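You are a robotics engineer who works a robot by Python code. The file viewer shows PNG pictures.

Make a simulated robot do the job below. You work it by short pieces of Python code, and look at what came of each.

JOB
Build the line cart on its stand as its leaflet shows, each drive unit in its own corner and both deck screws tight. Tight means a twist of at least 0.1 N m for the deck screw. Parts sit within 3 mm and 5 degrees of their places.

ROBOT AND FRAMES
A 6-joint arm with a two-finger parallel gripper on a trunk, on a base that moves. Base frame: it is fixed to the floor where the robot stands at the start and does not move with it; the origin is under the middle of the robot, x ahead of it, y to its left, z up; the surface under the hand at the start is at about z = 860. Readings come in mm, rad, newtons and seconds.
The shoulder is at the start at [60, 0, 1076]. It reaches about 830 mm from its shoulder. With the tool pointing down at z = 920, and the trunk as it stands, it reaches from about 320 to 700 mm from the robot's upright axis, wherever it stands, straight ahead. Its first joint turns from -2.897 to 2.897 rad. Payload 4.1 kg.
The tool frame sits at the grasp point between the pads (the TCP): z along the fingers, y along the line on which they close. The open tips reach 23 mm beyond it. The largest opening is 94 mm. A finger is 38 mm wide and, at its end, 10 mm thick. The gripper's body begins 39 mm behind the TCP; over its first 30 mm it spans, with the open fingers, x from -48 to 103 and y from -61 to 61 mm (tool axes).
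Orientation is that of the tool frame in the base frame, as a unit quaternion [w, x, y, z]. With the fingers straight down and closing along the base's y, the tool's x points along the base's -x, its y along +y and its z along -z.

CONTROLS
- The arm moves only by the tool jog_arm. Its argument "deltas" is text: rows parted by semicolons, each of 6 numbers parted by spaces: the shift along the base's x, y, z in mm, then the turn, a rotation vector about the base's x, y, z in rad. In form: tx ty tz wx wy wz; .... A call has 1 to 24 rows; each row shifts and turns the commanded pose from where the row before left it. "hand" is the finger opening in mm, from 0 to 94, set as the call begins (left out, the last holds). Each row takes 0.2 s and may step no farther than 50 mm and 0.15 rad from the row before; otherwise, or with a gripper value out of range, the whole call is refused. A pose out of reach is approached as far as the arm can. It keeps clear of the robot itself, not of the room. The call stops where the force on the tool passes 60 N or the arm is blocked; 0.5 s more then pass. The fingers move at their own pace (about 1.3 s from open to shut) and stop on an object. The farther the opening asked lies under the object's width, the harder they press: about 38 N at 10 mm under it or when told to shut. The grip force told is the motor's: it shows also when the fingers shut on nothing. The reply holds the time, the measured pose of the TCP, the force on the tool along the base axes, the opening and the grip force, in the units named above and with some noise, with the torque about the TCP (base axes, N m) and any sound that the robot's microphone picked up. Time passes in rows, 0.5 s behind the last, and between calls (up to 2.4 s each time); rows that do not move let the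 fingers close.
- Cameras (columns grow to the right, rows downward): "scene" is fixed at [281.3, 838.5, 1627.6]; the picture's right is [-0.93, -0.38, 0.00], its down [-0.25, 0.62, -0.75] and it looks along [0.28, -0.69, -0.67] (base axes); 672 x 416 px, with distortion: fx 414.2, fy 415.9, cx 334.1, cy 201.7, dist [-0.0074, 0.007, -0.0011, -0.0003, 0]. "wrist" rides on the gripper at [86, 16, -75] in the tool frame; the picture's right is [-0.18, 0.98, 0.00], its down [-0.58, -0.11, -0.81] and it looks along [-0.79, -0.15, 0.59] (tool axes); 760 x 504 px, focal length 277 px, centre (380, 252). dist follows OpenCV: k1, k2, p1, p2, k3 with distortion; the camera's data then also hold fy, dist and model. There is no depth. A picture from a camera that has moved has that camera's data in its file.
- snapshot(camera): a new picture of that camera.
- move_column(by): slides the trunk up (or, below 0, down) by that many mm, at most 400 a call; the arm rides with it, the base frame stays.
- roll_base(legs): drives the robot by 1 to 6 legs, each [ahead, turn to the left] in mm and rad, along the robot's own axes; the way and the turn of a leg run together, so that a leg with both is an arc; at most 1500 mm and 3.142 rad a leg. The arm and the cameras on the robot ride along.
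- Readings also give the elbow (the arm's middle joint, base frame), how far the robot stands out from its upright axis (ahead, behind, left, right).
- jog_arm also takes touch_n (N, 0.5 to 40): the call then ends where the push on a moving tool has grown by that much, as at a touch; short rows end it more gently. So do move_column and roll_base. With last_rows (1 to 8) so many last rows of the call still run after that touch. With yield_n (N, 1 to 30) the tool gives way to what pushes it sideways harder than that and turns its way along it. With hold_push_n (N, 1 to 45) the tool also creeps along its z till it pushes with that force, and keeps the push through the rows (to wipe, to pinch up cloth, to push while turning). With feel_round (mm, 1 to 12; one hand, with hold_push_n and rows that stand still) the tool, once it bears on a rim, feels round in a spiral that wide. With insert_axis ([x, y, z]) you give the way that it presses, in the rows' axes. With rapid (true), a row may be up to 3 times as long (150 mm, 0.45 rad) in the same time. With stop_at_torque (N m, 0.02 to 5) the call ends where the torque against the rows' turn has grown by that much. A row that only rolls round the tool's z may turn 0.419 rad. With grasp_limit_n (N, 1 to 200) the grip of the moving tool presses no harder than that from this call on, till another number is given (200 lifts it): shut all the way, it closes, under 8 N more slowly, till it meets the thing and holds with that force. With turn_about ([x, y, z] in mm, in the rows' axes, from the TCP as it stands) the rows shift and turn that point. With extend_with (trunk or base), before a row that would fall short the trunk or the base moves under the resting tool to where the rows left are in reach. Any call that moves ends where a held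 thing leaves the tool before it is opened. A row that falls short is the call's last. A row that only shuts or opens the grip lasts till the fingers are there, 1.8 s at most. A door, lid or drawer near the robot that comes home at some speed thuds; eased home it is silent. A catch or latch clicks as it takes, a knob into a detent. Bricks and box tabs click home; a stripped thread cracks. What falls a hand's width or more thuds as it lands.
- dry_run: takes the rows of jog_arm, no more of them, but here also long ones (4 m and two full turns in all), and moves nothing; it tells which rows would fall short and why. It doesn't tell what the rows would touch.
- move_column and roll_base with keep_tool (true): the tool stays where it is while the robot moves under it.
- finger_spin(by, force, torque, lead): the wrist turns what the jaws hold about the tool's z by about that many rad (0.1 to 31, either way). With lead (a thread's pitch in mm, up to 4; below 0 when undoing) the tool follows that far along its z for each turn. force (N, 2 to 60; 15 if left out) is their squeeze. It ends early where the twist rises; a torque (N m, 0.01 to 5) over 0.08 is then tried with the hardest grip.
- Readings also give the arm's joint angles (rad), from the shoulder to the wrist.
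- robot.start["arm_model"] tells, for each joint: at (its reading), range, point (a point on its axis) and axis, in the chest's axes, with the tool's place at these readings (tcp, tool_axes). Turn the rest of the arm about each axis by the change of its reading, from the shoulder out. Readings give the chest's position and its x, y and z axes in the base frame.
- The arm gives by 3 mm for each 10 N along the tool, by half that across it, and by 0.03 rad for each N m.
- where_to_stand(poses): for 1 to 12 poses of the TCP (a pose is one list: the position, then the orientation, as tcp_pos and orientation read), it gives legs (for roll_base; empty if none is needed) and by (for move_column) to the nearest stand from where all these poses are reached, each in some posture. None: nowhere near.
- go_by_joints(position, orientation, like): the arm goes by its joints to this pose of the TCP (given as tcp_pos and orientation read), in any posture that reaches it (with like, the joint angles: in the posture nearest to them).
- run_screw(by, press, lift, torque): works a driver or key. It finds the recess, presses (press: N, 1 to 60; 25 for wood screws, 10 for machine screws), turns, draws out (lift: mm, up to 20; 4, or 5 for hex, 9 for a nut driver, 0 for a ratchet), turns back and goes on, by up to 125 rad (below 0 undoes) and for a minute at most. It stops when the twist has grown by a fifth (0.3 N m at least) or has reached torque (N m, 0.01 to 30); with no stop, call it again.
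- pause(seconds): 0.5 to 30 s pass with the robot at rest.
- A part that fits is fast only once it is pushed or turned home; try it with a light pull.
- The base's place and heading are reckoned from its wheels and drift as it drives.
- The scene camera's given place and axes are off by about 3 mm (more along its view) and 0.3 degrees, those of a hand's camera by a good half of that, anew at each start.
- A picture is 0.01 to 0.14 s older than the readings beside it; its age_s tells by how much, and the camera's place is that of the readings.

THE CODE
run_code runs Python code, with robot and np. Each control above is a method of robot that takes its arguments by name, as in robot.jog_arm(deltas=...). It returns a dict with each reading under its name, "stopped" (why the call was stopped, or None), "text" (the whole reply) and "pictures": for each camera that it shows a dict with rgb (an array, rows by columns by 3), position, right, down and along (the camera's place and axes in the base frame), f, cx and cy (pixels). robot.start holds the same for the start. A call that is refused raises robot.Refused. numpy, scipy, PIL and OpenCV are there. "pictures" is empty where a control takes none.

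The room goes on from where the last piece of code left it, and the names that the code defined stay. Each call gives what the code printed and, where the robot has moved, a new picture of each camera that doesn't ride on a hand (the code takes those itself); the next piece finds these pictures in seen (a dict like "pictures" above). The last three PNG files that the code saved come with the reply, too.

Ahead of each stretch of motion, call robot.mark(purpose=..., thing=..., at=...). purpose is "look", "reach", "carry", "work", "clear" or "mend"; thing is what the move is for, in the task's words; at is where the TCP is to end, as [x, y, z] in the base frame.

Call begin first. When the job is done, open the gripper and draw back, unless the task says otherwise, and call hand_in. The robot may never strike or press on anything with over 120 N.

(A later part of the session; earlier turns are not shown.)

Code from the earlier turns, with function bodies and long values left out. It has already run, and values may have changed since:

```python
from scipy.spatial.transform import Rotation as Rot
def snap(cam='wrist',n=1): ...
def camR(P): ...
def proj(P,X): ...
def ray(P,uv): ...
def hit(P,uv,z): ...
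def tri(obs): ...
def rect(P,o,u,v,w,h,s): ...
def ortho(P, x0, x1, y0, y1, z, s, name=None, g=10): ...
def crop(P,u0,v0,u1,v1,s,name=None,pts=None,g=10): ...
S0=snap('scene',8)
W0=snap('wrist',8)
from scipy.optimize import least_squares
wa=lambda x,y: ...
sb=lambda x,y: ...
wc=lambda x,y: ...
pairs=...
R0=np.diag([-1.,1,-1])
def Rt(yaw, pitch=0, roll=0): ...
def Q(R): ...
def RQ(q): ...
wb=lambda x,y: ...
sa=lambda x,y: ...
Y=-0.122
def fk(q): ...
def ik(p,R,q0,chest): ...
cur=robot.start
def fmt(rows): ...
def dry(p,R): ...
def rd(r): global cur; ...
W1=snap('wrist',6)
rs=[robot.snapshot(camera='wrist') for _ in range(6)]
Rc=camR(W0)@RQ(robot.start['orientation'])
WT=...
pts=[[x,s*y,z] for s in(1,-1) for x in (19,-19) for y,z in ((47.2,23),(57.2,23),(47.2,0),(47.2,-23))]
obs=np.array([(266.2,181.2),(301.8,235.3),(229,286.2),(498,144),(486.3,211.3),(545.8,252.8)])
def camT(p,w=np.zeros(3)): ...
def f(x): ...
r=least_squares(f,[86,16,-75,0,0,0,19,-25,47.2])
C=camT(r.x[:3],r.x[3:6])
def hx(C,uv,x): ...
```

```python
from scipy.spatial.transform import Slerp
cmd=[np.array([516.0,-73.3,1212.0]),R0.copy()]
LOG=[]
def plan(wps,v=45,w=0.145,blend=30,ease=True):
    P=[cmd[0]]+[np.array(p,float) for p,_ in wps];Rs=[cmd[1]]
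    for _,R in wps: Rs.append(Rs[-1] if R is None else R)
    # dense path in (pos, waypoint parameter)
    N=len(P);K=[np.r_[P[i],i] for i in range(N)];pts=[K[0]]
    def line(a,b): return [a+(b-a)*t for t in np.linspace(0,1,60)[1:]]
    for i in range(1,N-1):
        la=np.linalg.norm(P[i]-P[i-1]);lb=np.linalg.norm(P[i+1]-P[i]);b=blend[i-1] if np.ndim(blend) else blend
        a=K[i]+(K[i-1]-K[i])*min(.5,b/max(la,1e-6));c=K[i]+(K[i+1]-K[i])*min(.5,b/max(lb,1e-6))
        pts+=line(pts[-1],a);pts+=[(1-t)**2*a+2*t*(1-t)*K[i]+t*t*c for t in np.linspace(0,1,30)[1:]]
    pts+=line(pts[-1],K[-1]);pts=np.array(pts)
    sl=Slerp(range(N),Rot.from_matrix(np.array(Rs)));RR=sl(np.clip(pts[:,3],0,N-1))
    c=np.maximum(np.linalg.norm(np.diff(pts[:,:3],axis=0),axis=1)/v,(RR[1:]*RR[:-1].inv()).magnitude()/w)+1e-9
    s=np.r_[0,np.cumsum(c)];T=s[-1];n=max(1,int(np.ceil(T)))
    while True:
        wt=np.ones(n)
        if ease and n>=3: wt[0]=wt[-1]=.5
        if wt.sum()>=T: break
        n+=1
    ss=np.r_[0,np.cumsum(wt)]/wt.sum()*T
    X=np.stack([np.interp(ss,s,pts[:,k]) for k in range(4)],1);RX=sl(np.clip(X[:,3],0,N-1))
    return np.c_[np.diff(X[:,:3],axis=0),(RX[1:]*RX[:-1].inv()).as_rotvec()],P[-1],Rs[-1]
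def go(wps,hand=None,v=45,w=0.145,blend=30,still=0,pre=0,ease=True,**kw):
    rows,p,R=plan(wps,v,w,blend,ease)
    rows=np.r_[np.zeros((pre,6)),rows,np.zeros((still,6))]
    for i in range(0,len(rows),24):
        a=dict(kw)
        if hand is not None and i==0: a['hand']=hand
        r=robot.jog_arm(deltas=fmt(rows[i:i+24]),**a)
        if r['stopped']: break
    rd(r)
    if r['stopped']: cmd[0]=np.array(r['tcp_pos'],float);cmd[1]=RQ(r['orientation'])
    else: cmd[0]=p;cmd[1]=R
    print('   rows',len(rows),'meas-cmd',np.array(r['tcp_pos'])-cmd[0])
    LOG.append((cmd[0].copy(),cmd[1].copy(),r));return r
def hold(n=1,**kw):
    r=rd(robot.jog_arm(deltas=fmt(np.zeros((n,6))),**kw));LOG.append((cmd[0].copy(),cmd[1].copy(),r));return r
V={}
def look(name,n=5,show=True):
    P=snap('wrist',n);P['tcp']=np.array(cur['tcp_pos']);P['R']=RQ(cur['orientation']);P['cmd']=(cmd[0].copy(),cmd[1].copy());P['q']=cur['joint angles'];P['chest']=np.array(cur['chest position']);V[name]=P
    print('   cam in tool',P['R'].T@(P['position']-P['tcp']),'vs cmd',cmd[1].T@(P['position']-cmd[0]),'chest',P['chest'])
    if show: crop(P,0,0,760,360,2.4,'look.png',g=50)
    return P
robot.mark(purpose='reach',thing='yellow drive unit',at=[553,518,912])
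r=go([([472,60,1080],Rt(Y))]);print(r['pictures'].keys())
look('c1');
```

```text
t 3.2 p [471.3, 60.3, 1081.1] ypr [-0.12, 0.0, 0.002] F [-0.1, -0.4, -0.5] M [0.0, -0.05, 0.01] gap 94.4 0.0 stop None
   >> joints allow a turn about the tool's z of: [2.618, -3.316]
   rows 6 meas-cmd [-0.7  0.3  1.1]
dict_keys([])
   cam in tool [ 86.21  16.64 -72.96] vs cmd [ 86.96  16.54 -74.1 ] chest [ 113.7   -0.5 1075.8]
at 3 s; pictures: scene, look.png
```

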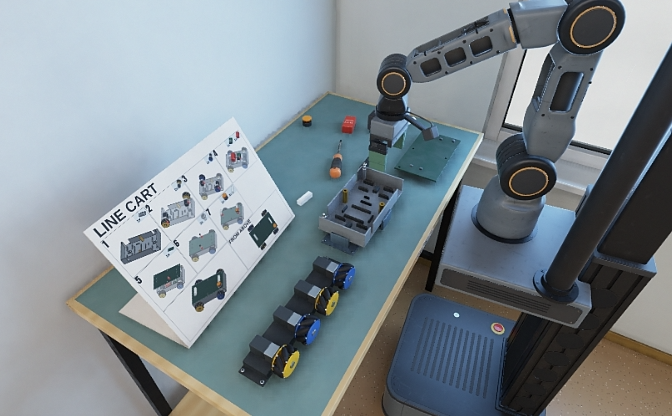

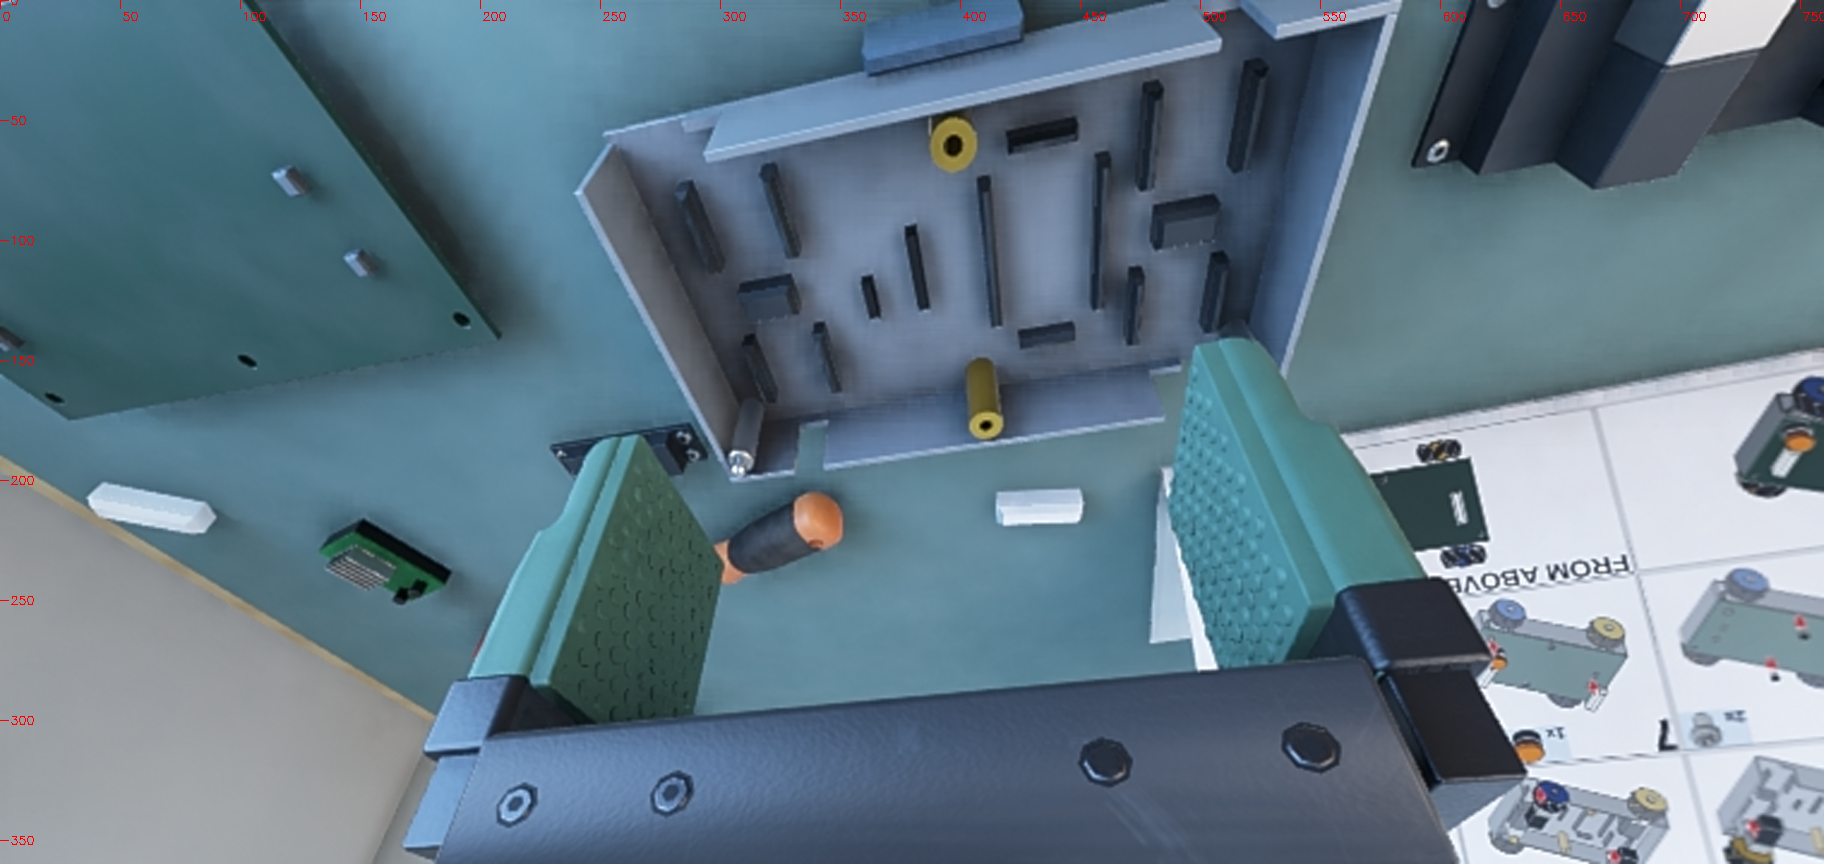

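```python
r=go([([532,512,985],Rt(Y))],hand=46)
look('y2a');
crop(V['c1'],230,0,420,210,8,'a.png');crop(V['c1'],400,0,600,200,8,'b.png');
for c,R,r in LOG: 
    p,RR=fk(r['joint angles']);print(c-p,Rot.from_matrix(RR@R.T).as_rotvec()*1000,r['chest position'],r['joint angles'])
```

```text
t 6.1 p [532.2, 513.5, 986.4] ypr [-0.124, 0.002, -0.002] F [0.2, 0.4, 0.0] M [0.0, 0.01, -0.03] gap 45.6 0.0 stop None
   >> joints allow a turn about the tool's z of: [1.92, -4.014]
   rows 12 meas-cmd [0.2 1.5 1.4]
   cam in tool [ 87.51  15.14 -75.17] vs cmd [ 87.32  17.   -76.7 ] chest [ 113.6   -0.6 1075.8]
[ 113.5     0.13 1074.75] [ 1.82 -0.15  0.2 ] [113.7, -0.5, 1075.8] [-0.197, -0.14, 0.0, 2.218, 0.002, 1.063, 0.318]
[ 112.07    0.05 1075.02] [-2.87  2.01 -1.84] [113.6, -0.6, 1075.8] [-0.958, 1.056, 0.0, 0.726, 0.0, 1.363, 1.082]
at 6 s; pictures: scene, look.png, a.png, b.png
```

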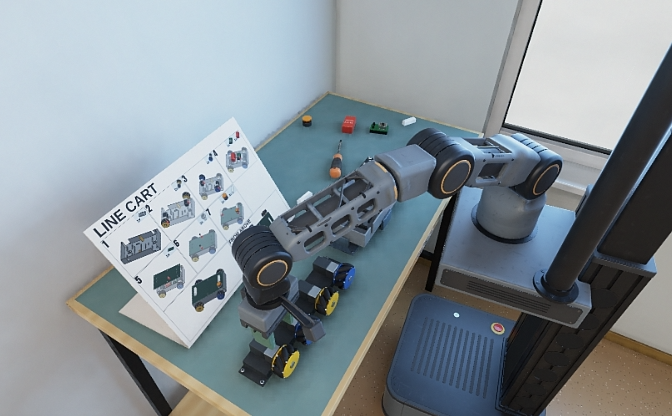

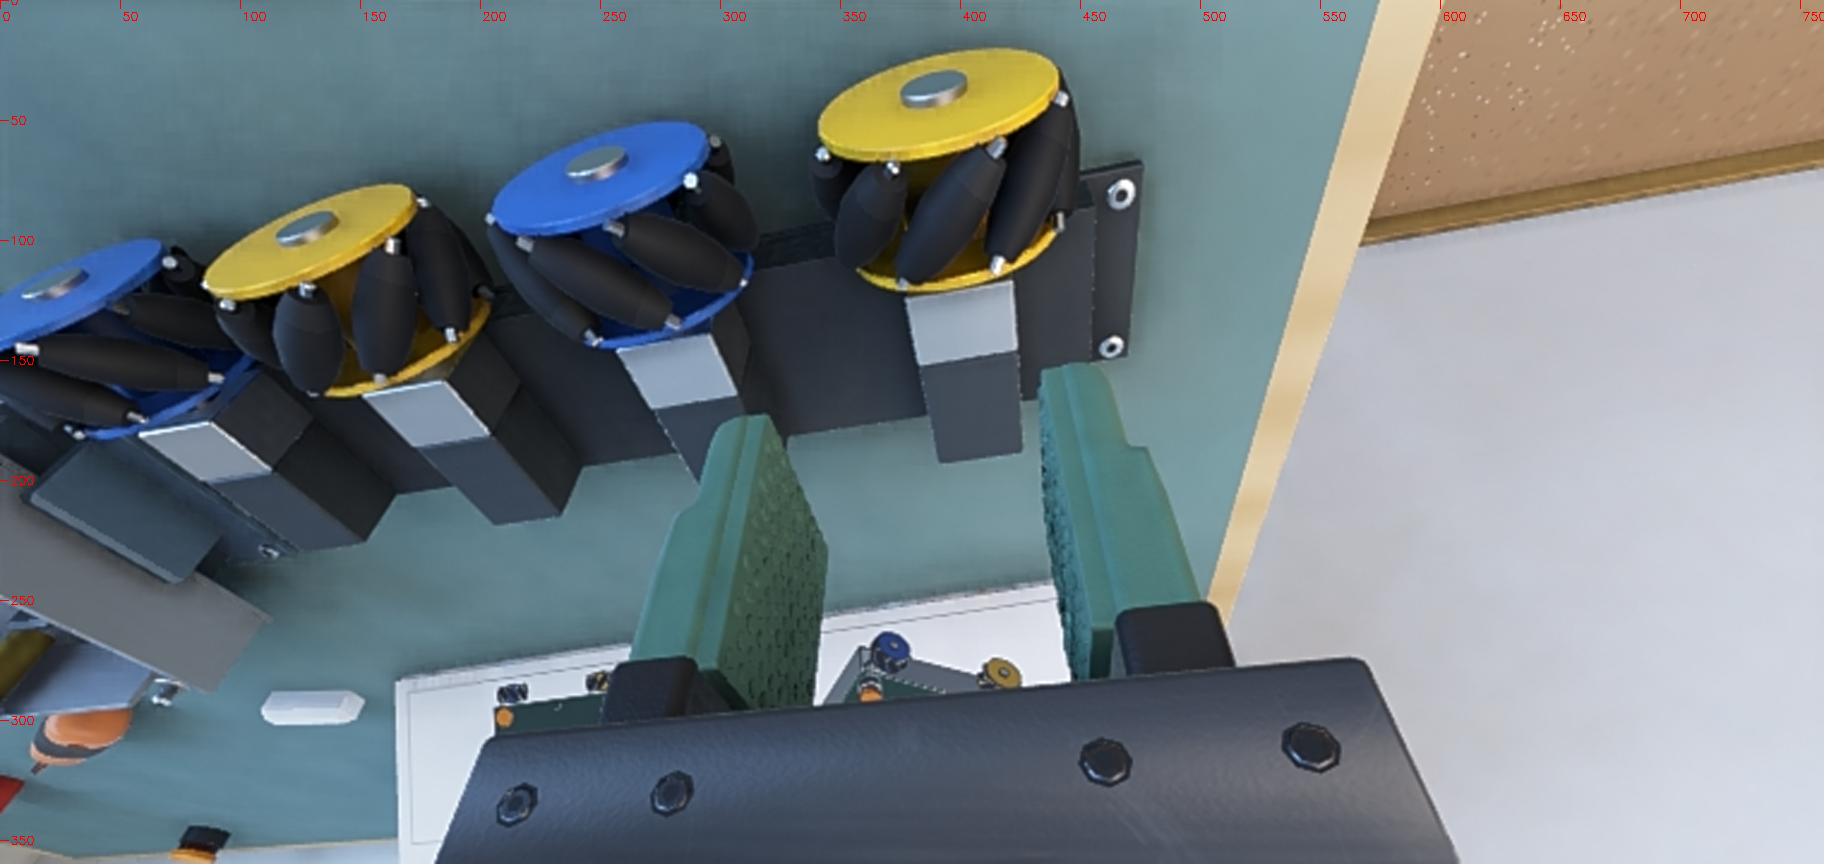

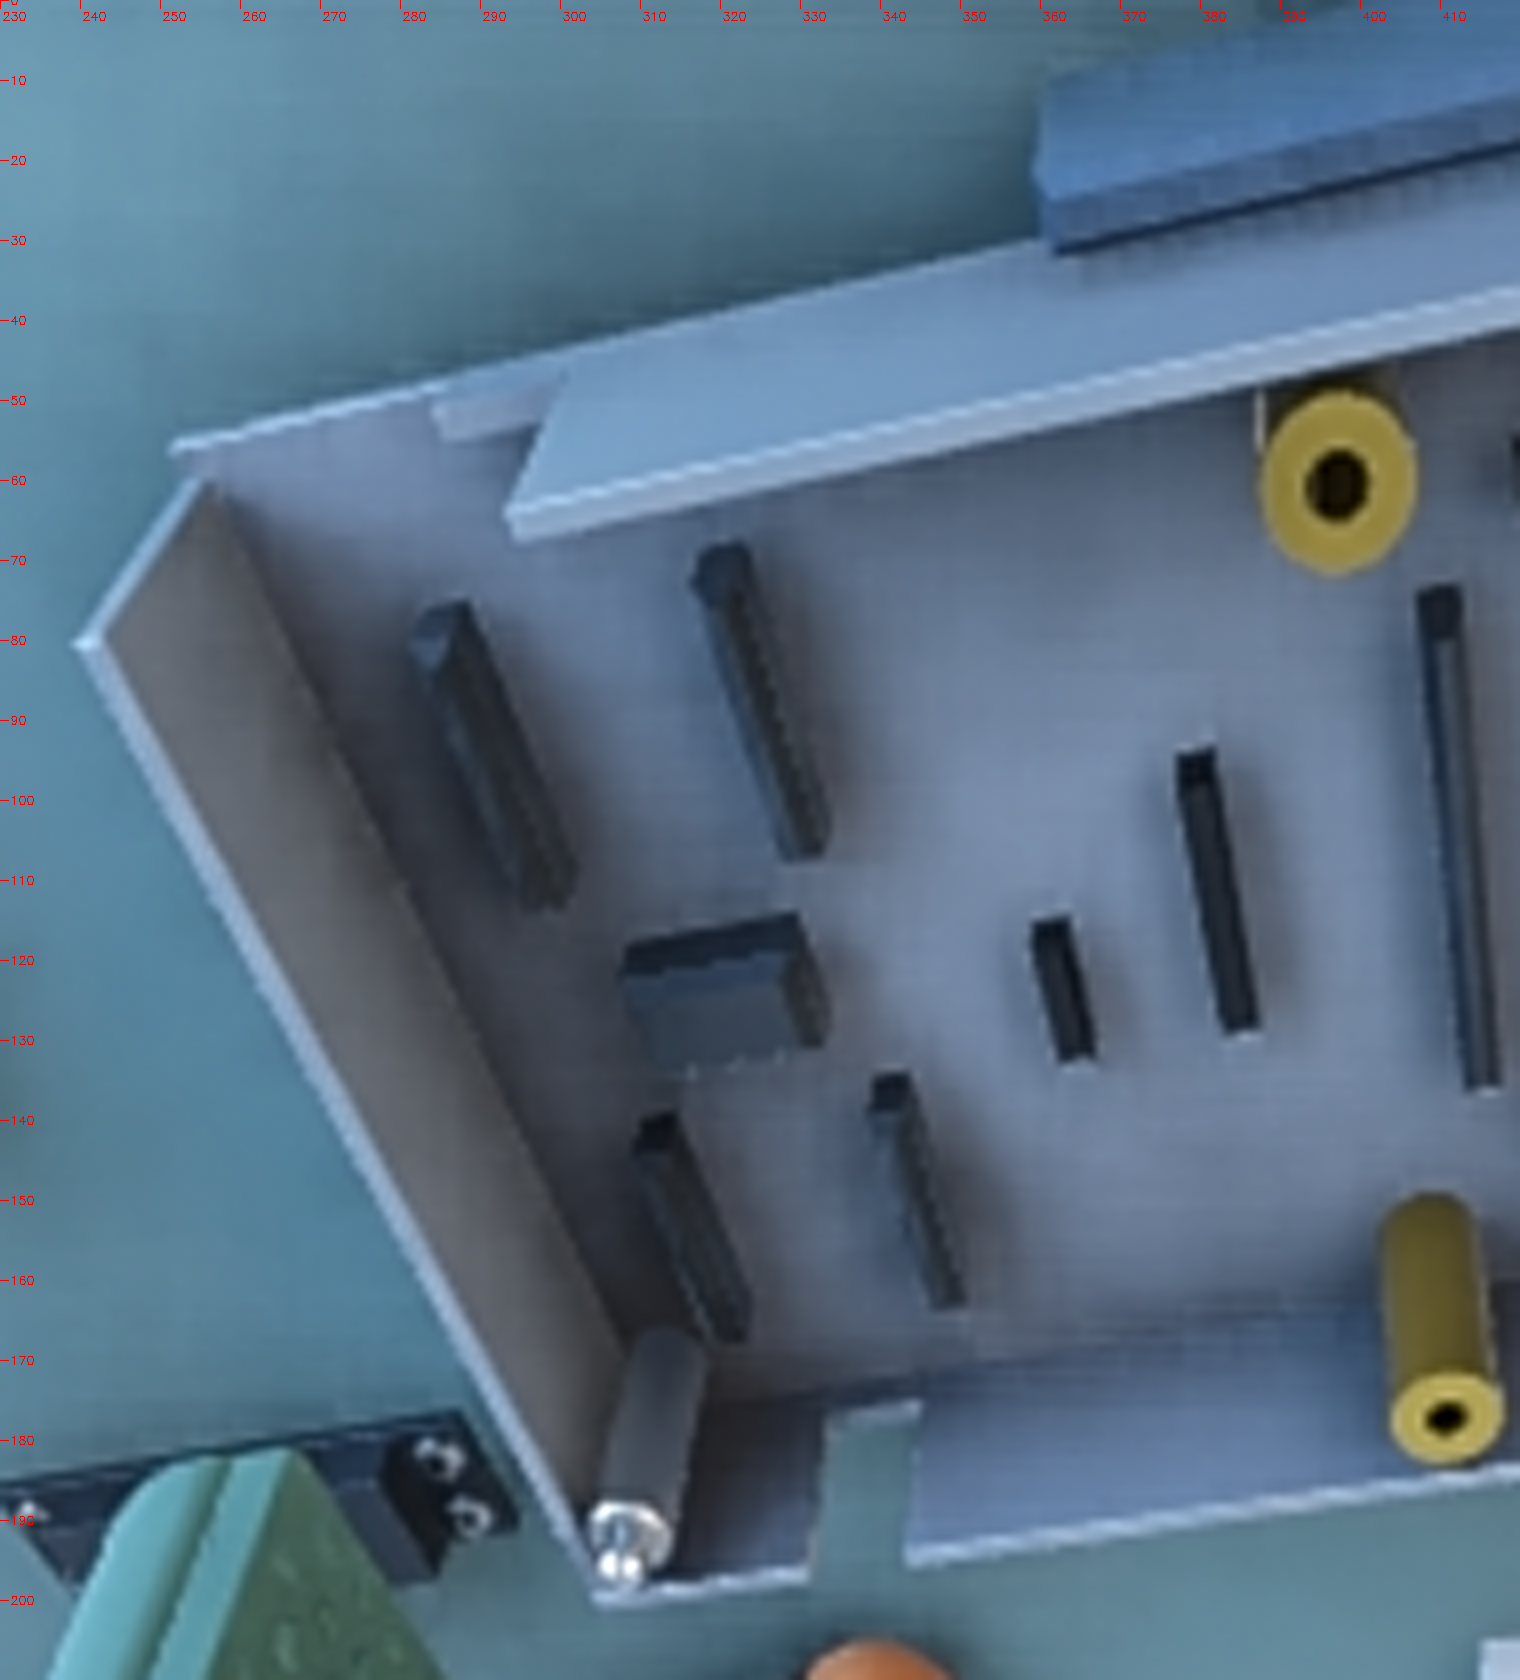

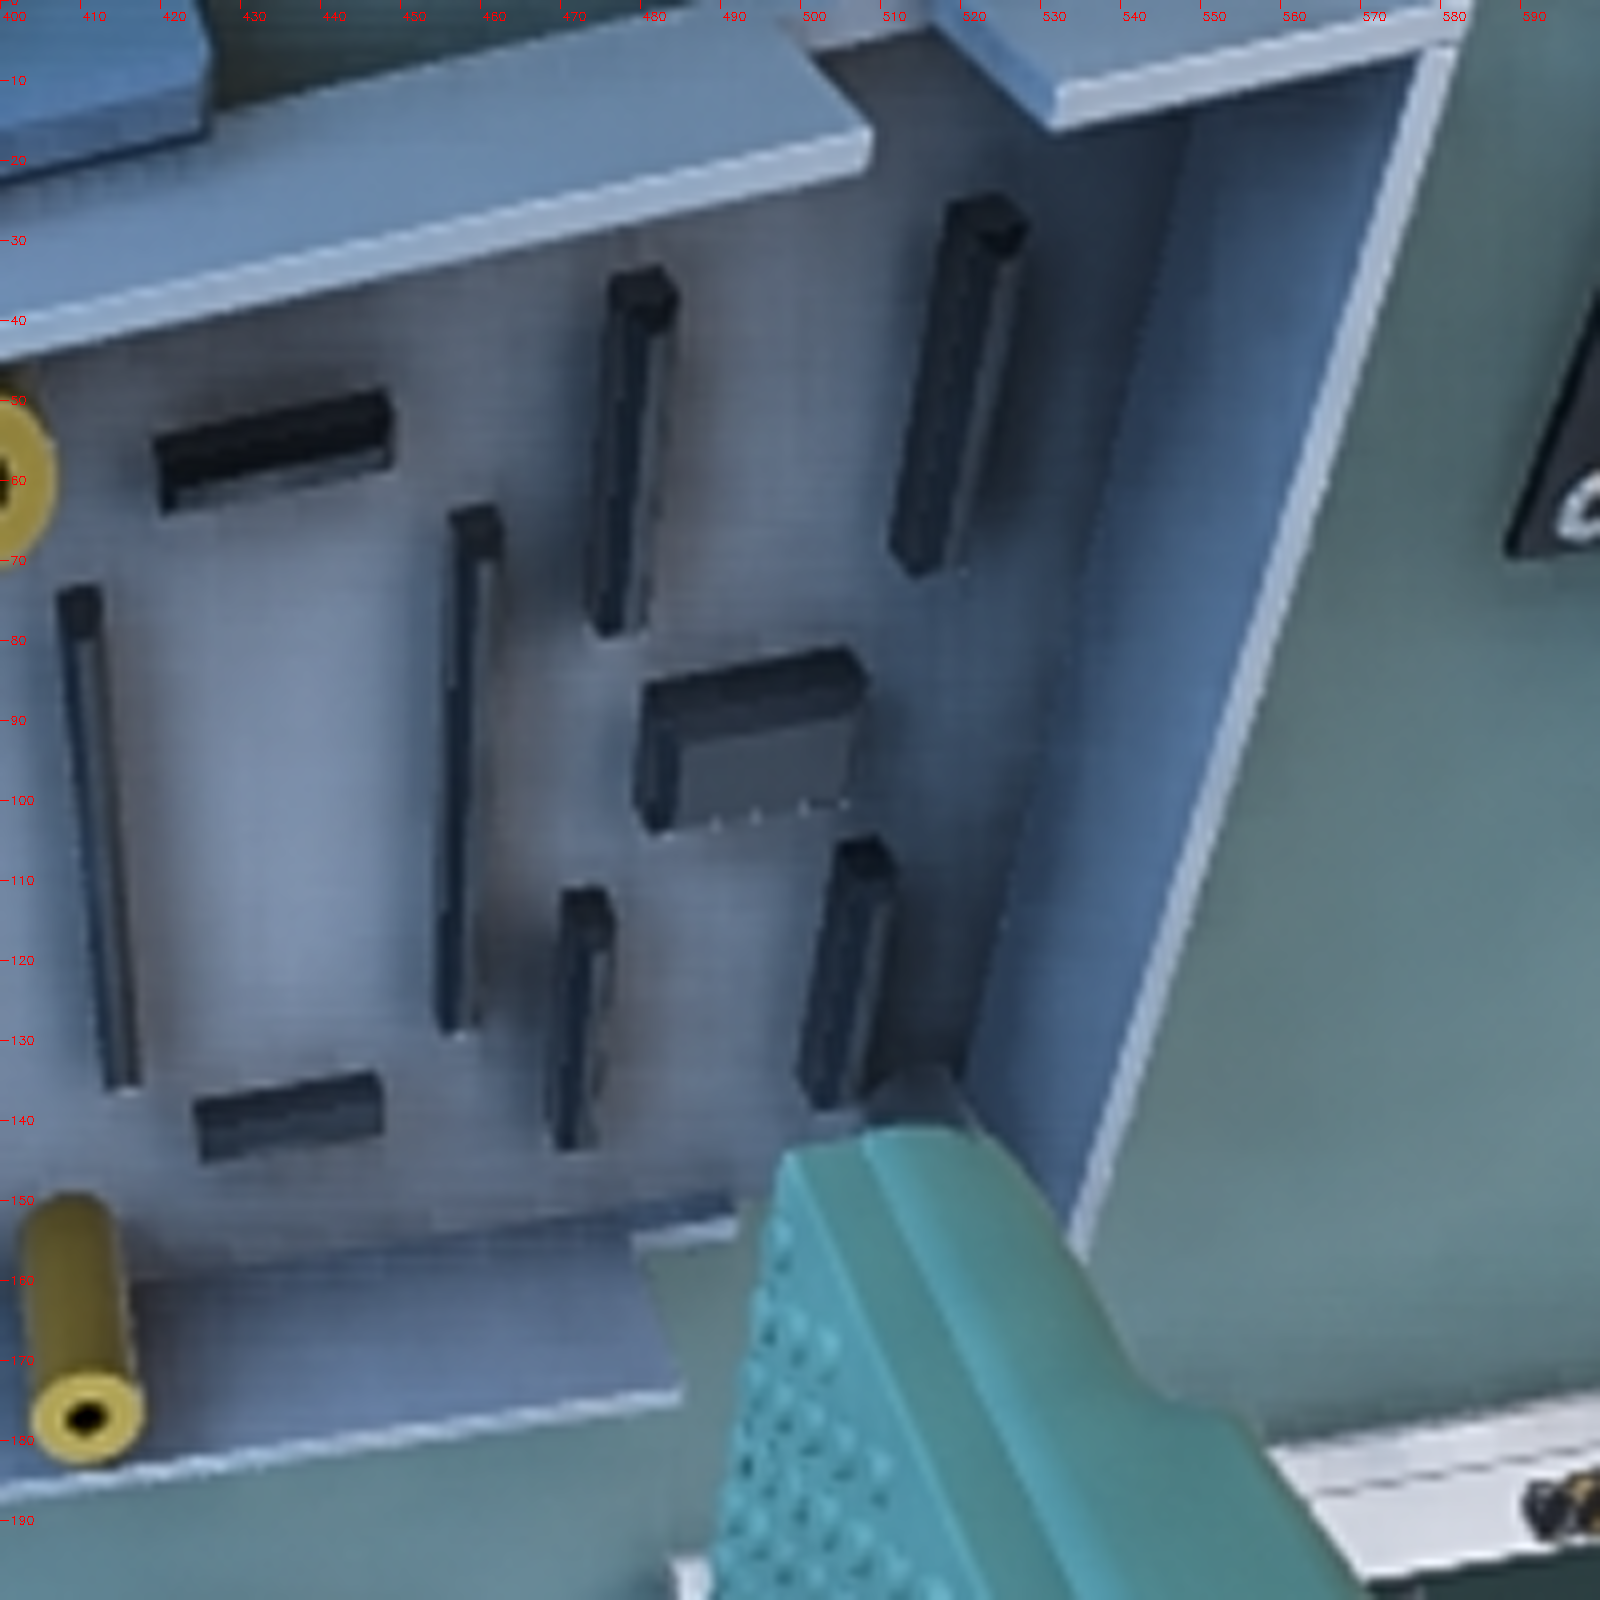

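```python
crop(V['y2a'],240,50,500,250,7,'a.png');crop(V['y2a'],0,130,260,320,7,'b.png');crop(W1,290,0,640,100,5,'c.png');
```

```text
at 6 s; pictures: a.png, b.png, c.png
```

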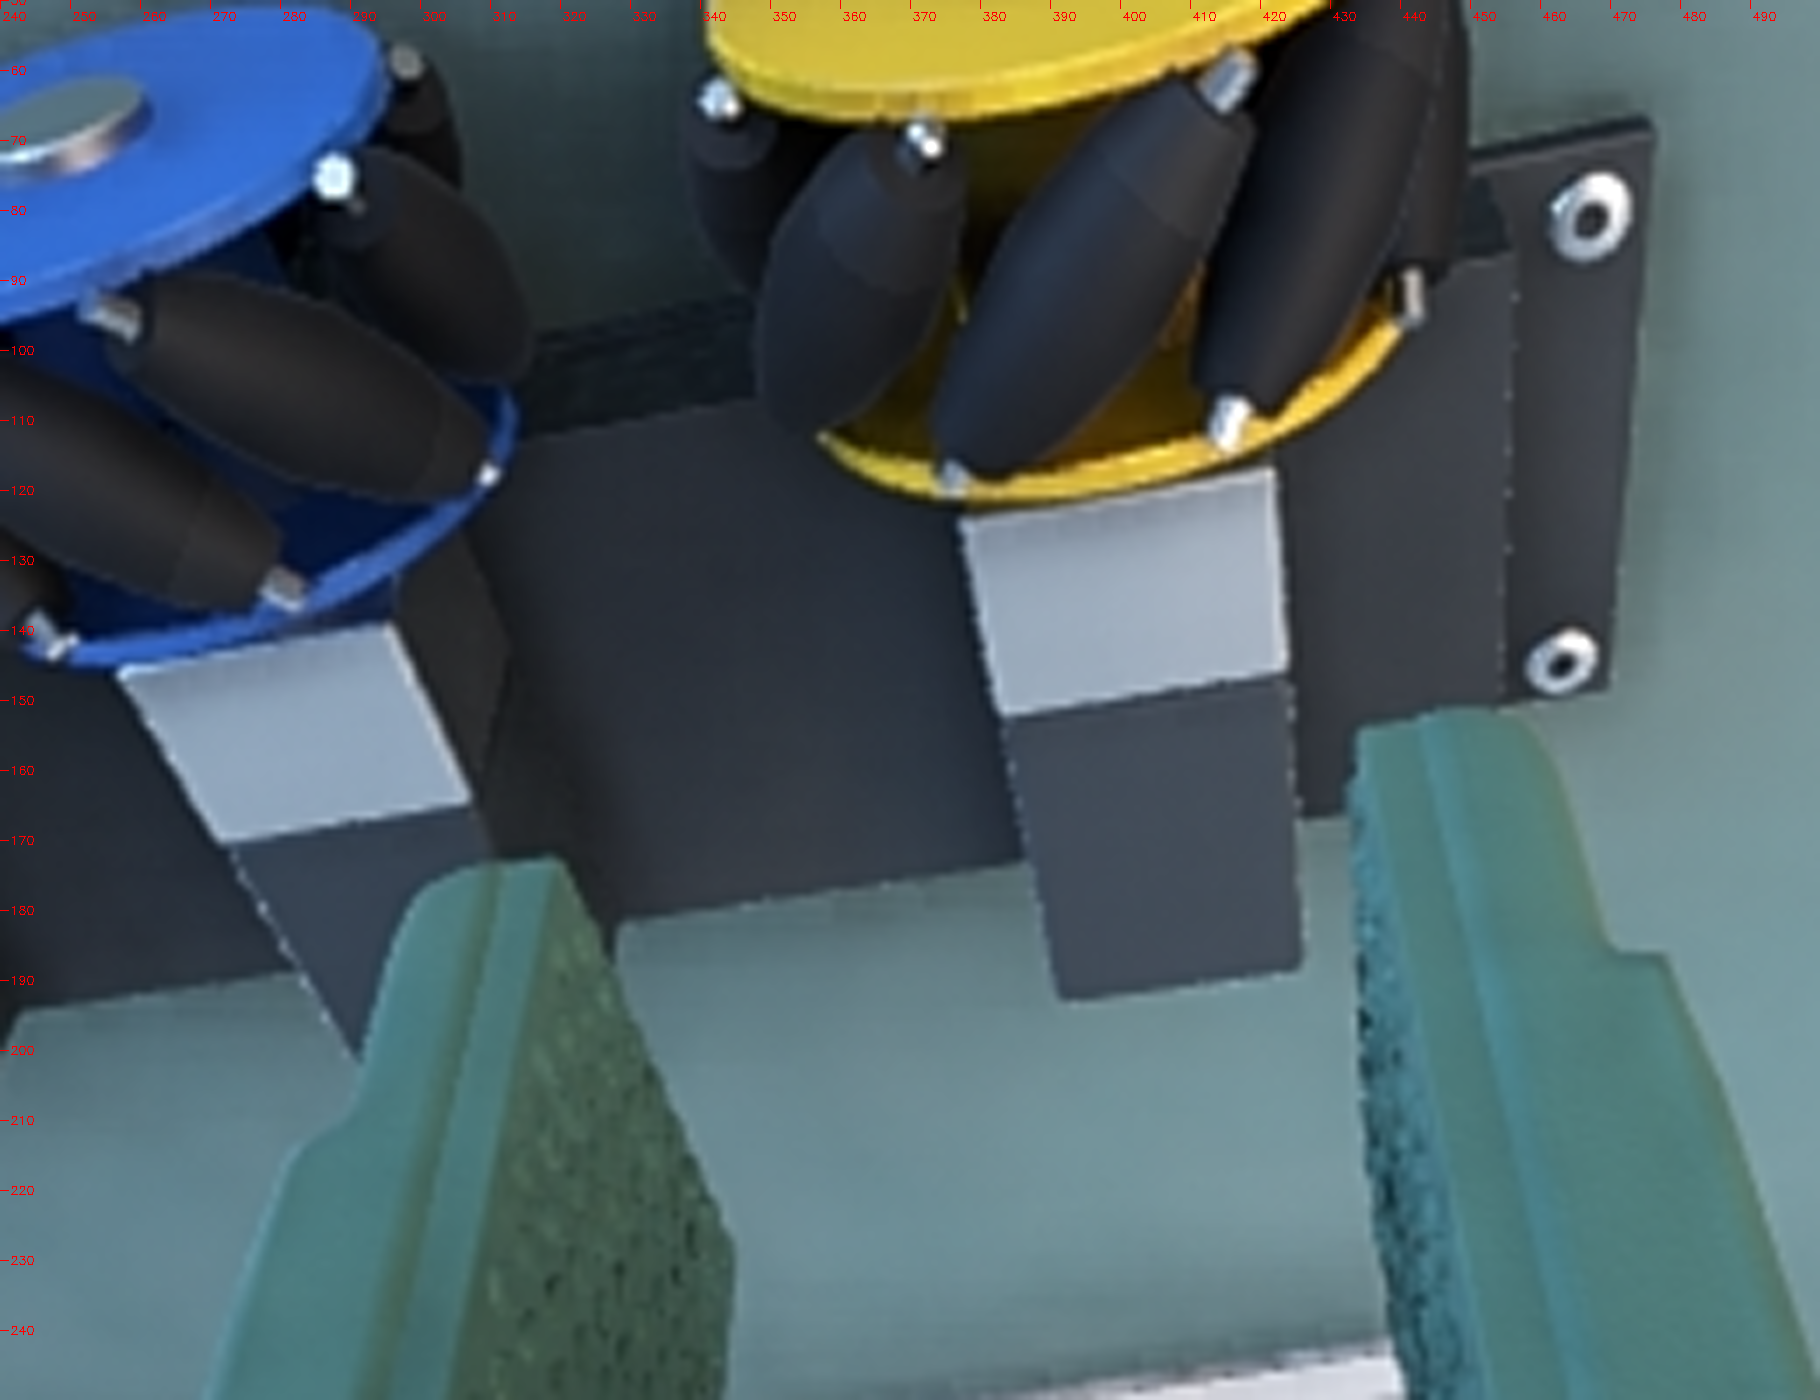

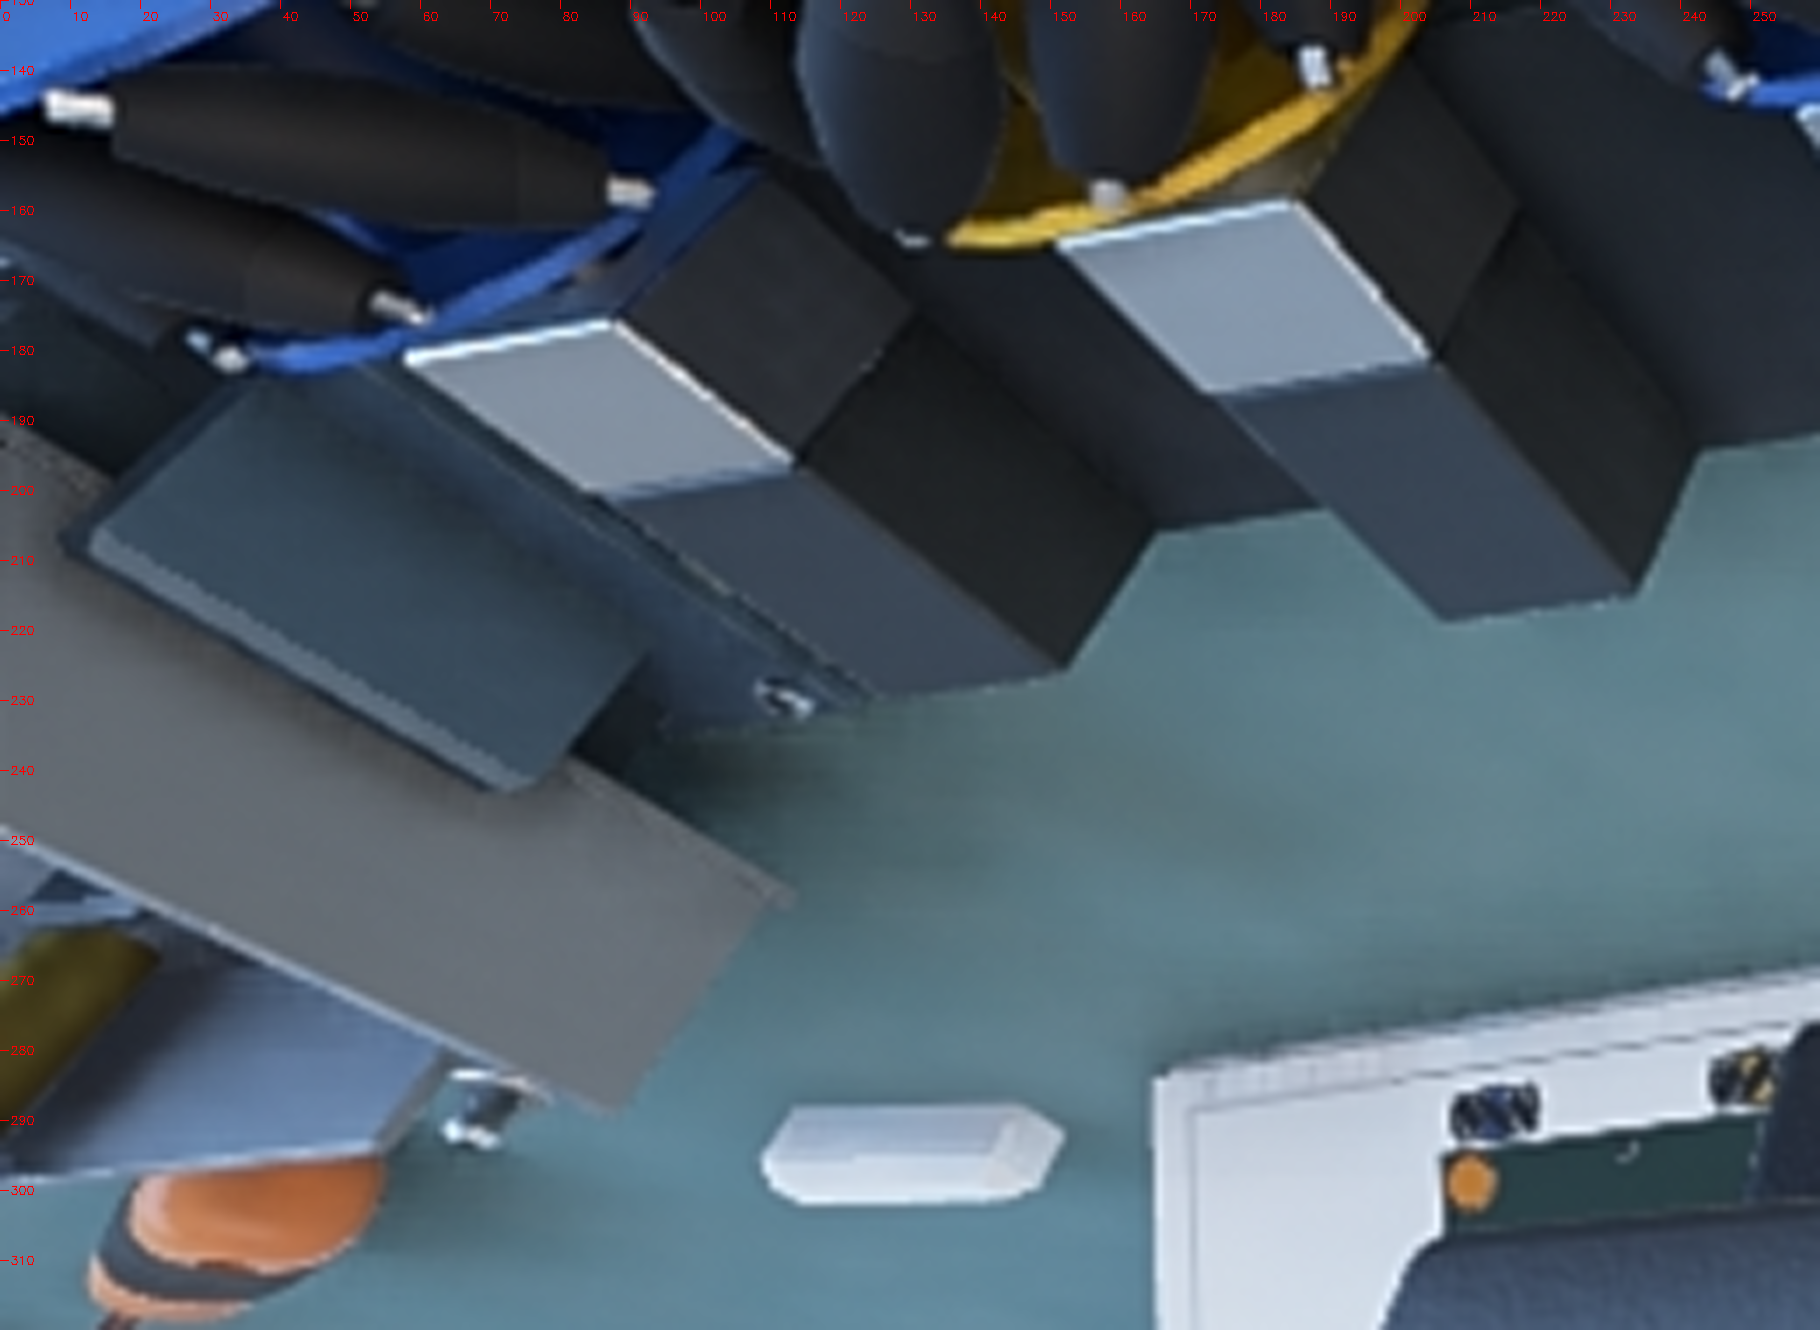

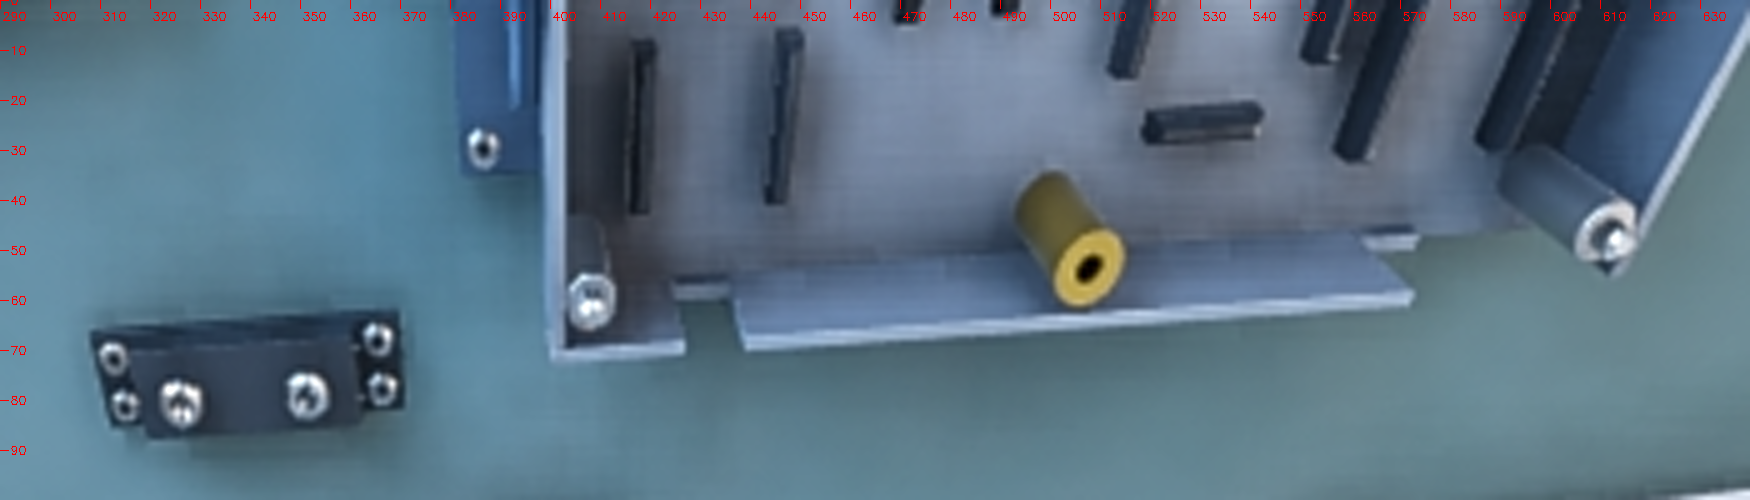

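```python
CH=np.array([113.9,-0.6,1075.8])
W0.update(tcp=np.array(robot.start['tcp_pos']),R=RQ(robot.start['orientation']),q=robot.start['joint angles'],ch=np.array([0,0,1075.7]))
W1.update(tcp=np.array([516.6,-72.4,1212.9]),R=RQ([-0.001,0,1,0.001]),q=robot.start['joint angles'])
V['W0']=W0;V['W1']=W1
cn=np.mean([P['R'].T@(P['position']-P['tcp']) for P in V.values()],0); Rcn=Rot.from_matrix([camR(P)@P['R'] for P in V.values()]).mean().as_matrix()
def toolpose(P):
    p,R=fk(P['q']);p=p+P.get('ch',CH)
    R2=camR(P).T@Rcn
    Rm=Rot.from_matrix([R,P['R'],R2]).mean().as_matrix()
    return (p+P['tcp']+P['position']-Rm@cn)/3,Rm
OB={}
def ob(view,f,**kw):
    for k,v in kw.items(): OB.setdefault(k,{})[view]=f(*v)
cf=lambda u0,v0,s:(lambda x,y:(u0+x/s,v0+y/s))
for k,(a,b) in pairs.items():
    if k not in('deckcornerFL','cornerFL'): OB[k]={'W0':a,'S':b}
ob('S',sb,cornerFL=(208,840))
ob('W0',wb,b1g1=(708,577),b1g2=(908,567),b1g3=(1040,397),b1g4=(822,414),b1m1=(508,848),b1m2=(690,836),y1m1=(1063,813),y1m2=(1250,796),rs1=(147,715),b1b2=(590,770));del OB['b1b2']
for nm,pts in {'b1':[(913,150),(864,218),(932,250),(981,177),(795,99),(744,167)],'y1':[(755,364),(699,442),(768,476),(822,397),(632,312),(574,387)],'b2':[(578,603),(513,691),(585,729),(648,638),(451,540),(386,626)],'y2':[(376,877),(301,977),(377,1017),(449,916),(245,807),(171,902)]}.items():
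    ob('S',sa,**{nm+s:p for s,p in zip(['g1','g2','g3','g4','m1','m2'],pts)})
ob('S',sa,rs3=(111,1126),rs4=(287,1231))
ob('y2a',cf(240,50,7),y2g1=(1001,718),y2g2=(1289,670),y2g3=(1274,466),y2g4=(959,521),y2m1=(1058,1002),y2m2=(1303,968),b2g1=(224,845),b2g2=(473,801),b2g3=(390,621),b2g4=(116,672),rs3=(1562,664),rs4=(1591,219))
ob('y2a',cf(0,130,7),y1g1=(1211,397),y1g2=(1432,360),y1g3=(1296,199),y1g4=(1054,243),y1m1=(1446,623),y1m2=(1638,596),b1g1=(598,501),b1g2=(798,466),b1g3=(615,318),b1g4=(400,356),b1m1=(880,699),b1m2=(1066,671),cornerFL=(616,1116),beacon=(0,0));del OB['beacon']['y2a']
ob('W1',cf(290,0,5),postF=(1089,268),screwR=(181,403),screwL=(307,395),cornerFR=(551,361),wallF_R=(745,346),wallF_L=(1413,298),ss=(484,148),cornerFL=(1613,278),hs1=(377,339),hs2=(381,389))
ob('W0',wa,ss=(114,651));ob('W0',wc,hs1=(1355,715),hs2=(1359,748))
ob('c1',cf(230,0,8),postN=(1338,484),postF=(1447,1417),cornerNR=(75,641),cornerFR=(596,1608),wallN_R=(509,528),wallF_R=(908,1557),hs1=(438,1459),hs2=(467,1519))
ob('c1',cf(400,0,8),wallN_L=(870,148),wallF_L=(681,1396))
ob('c1',cf(0,0,2.4),rs1=(1439,151),b1m1=(1594,189),b1m2=(1677,174),b1g1=(1668,67),deckholeL=(461,319),deckholeM=(247,360))
FO=[(47.2,[1,-1,0],(266.2,181.2)),(47.2,[-1,-1,0],(301.8,235.3)),(47.2,[1,-1,1],(229,286.2)),(47.2,[1,1,0],(498,144)),(47.2,[-1,1,0],(486.3,211.3)),(47.2,[1,1,1],(545.8,252.8)),
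(22.8,[1,-1,0],(240+557/7,50+857/7)),(22.8,[-1,-1,0],(240+736/7,50+1248/7)),(22.8,[1,1,0],(240+1358/7,50+731/7))]
from scipy.sparse import lil_matrix
def mkcam(p,R,m):
    M=Rcn@Rot.from_rotvec(m[3:6]).as_matrix()@R.T
    return {'position':p+R@m[:3],'right':M[0],'down':M[1],'along':M[2],'f':277.2,'cx':380,'cy':252}
def BA(show=True):
    global MOUNT,CAM,PT,TP
    names=[k for k in OB if len(OB[k])>=2];vs=sorted({v for k in names for v in OB[k]}-{'S'});tp={v:toolpose(V[v]) for v in vs}
    X0=[tri([(S0 if v=='S' else V[v],uv) for v,uv in OB[k].items()])[0] for k in names]
    byv={v:([i for i,k in enumerate(names) if v in OB[k]],np.array([OB[k][v] for k in names if v in OB[k]])) for v in vs+['S']}
    def un(x):
        m=x[:10];cams={};T={}
        M=camR(S0)@Rot.from_rotvec(x[13:16]).as_matrix();cams['S']=dict(S0,position=S0['position']+x[10:13],right=M[0],down=M[1],along=M[2])
        for i,v in enumerate(vs):
            d=x[16+6*i:22+6*i];T[v]=(tp[v][0]+d[:3],Rot.from_rotvec(d[3:]).as_matrix()@tp[v][1]);cams[v]=mkcam(*T[v],m)
        return m,cams,x[16+6*len(vs):].reshape(-1,3),T
    def f(x):
        m,cams,X,_=un(x);r=[((proj(cams[v],X[i])-uv)/.5).ravel() for v,(i,uv) in byv.items()]
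        C=mkcam(np.zeros(3),np.eye(3),m)
        r.append(((proj(C,[[s[0]*m[6],s[1]*(g+m[9]),m[8] if s[2] else m[7]] for g,s,_ in FO])-[o[2] for o in FO])/.6).ravel())
        r+=[(m[:3]-[86.5,16,-74.7])/1.8,m[3:6]/.003,[(m[6]-19)/.4,(m[7]-23)/.5,m[9]/.4],x[10:13]/4,x[13:16]/.005]
        r.append((x[16:16+6*len(vs)].reshape(-1,6)/np.array([[1.5,1.5,.5,.001,.001,.002] if v=='W0' else [.5]*3+[.0012]*3 for v in vs])).ravel())
        return np.concatenate(r)
    x0=np.r_[cn,0,0,0,19,23,-28,0,np.zeros(6+6*len(vs)),np.ravel(X0)]
    s=least_squares(f,x0,x_scale='jac',loss='soft_l1',f_scale=2);m,CAM,X,TP=un(s.x);MOUNT=m;PT=dict(zip(names,X))
    for v in vs: CAM[v]['rgb']=V[v]['rgb']
    print('mount',m[:3],m[3:6]*1000,m[6:],'S',s.x[10:13],s.x[13:16]*1000,'cost',s.cost,len(s.fun)-len(s.x))
    for i,v in enumerate(vs): print(' ',v,s.x[16+6*i:19+6*i],s.x[19+6*i:22+6*i]*1000)
    if show:
        for k in names: print(k,PT[k],'%.1f'%max(np.abs(proj(CAM[v],PT[k][None])[0]-uv).max() for v,uv in OB[k].items()),len(OB[k]))
BA()
```

```text
mount [ 87.26  14.81 -73.28] [ 1.43  1.58 -2.37] [ 18.58  22.89 -28.86   0.89] S [ 0.05  2.61 -0.56] [ 0.61  1.77 -3.35] cost 17.81465468856782 122
  W0 [0.76 0.01 0.07] [0.23 0.02 0.23]
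  W1 [ 0.04 -0.15 -0.14] [-0.37 -0.09 -0.08]
  c1 [-0.14  0.17 -0.03] [ 0.1   0.08 -0.31]
  y2a [ 0.02 -0.05  0.11] [-0.3  -0.01  0.18]
postN [467.08  74.04 924.58] 0.2 3
postF [572.49  60.68 924.14] 0.3 4
cornerNL [470.7  194.1  924.79] 0.1 2
cornerNR [443.3  -43.73 923.43] 0.4 3
cornerFR [568.74 -59.89 923.46] 0.5 4
wallN_R [447.67   0.77 923.66] 0.3 3
wallN_L [466.02 149.27 925.19] 0.3 3
wallF_L [591.86 133.33 924.96] 0.2 4
wallF_R [573.91 -15.06 923.42] 0.3 4
screwR [ 576.13 -158.26  882.63] 0.1 3
screwL [ 580.86 -124.71  881.58] 0.2 3
deckholeL [ 480.34 -148.43  882.59] 0.1 3
deckholeM [ 466.45 -258.91  881.71] 0.1 3
stud [ 447.86 -164.87  887.2 ] 0.2 2
beacon [ 851.78 -291.87  887.61] 0.1 2
tip [ 704.46 -240.48  865.97] 0.2 2
cornerFL [596.63 177.02 923.78] 0.4 3
b1g1 [519.14 283.01 906.53] 0.4 4
b1g2 [522.4  308.12 906.43] 0.3 3
b1g3 [503.44 310.44 906.02] 0.3 3
b1g4 [500.31 284.45 905.85] 0.2 3
b1m1 [552.72 278.14 906.29] 0.4 4
b1m2 [556.18 303.3  905.6 ] 0.2 4
y1m1 [562.67 354.01 906.06] 0.3 3
y1m2 [565.38 378.73 906.26] 0.4 3
rs1 [545.16 246.17 866.95] 0.1 2
y1g1 [528.69 357.4  906.07] 0.0 2
y1g2 [531.6 382.8 906.3] 0.1 2
y1g3 [513.34 384.75 905.46] 0.2 2
y1g4 [509.59 360.65 906.98] 0.1 2
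b2g1 [538.65 432.4  905.42] 0.2 2
b2g2 [541.67 457.66 905.15] 0.2 2
b2g3 [522.11 461.14 907.15] 0.2 2
b2g4 [521.   432.85 902.97] 0.1 2
y2g1 [548.13 507.91 905.35] 0.1 2
y2g2 [551.56 533.62 904.92] 0.0 2
y2g3 [532.36 535.81 906.02] 0.0 2
y2g4 [529.52 510.01 905.09] 0.1 2
y2m1 [582.46 503.59 904.95] 0.3 2
y2m2 [585.66 528.86 904.97] 0.3 2
rs3 [586.64 561.55 865.11] 0.1 2
rs4 [540.32 567.33 866.04] 0.2 2
ss [541.54 -70.33 865.78] 0.2 2
hs1 [ 577.76 -105.41  864.66] 0.2 3
hs2 [ 589.06 -106.64  866.6 ] 0.2 3
at 6 s; pictures: none, as the robot has not moved
```

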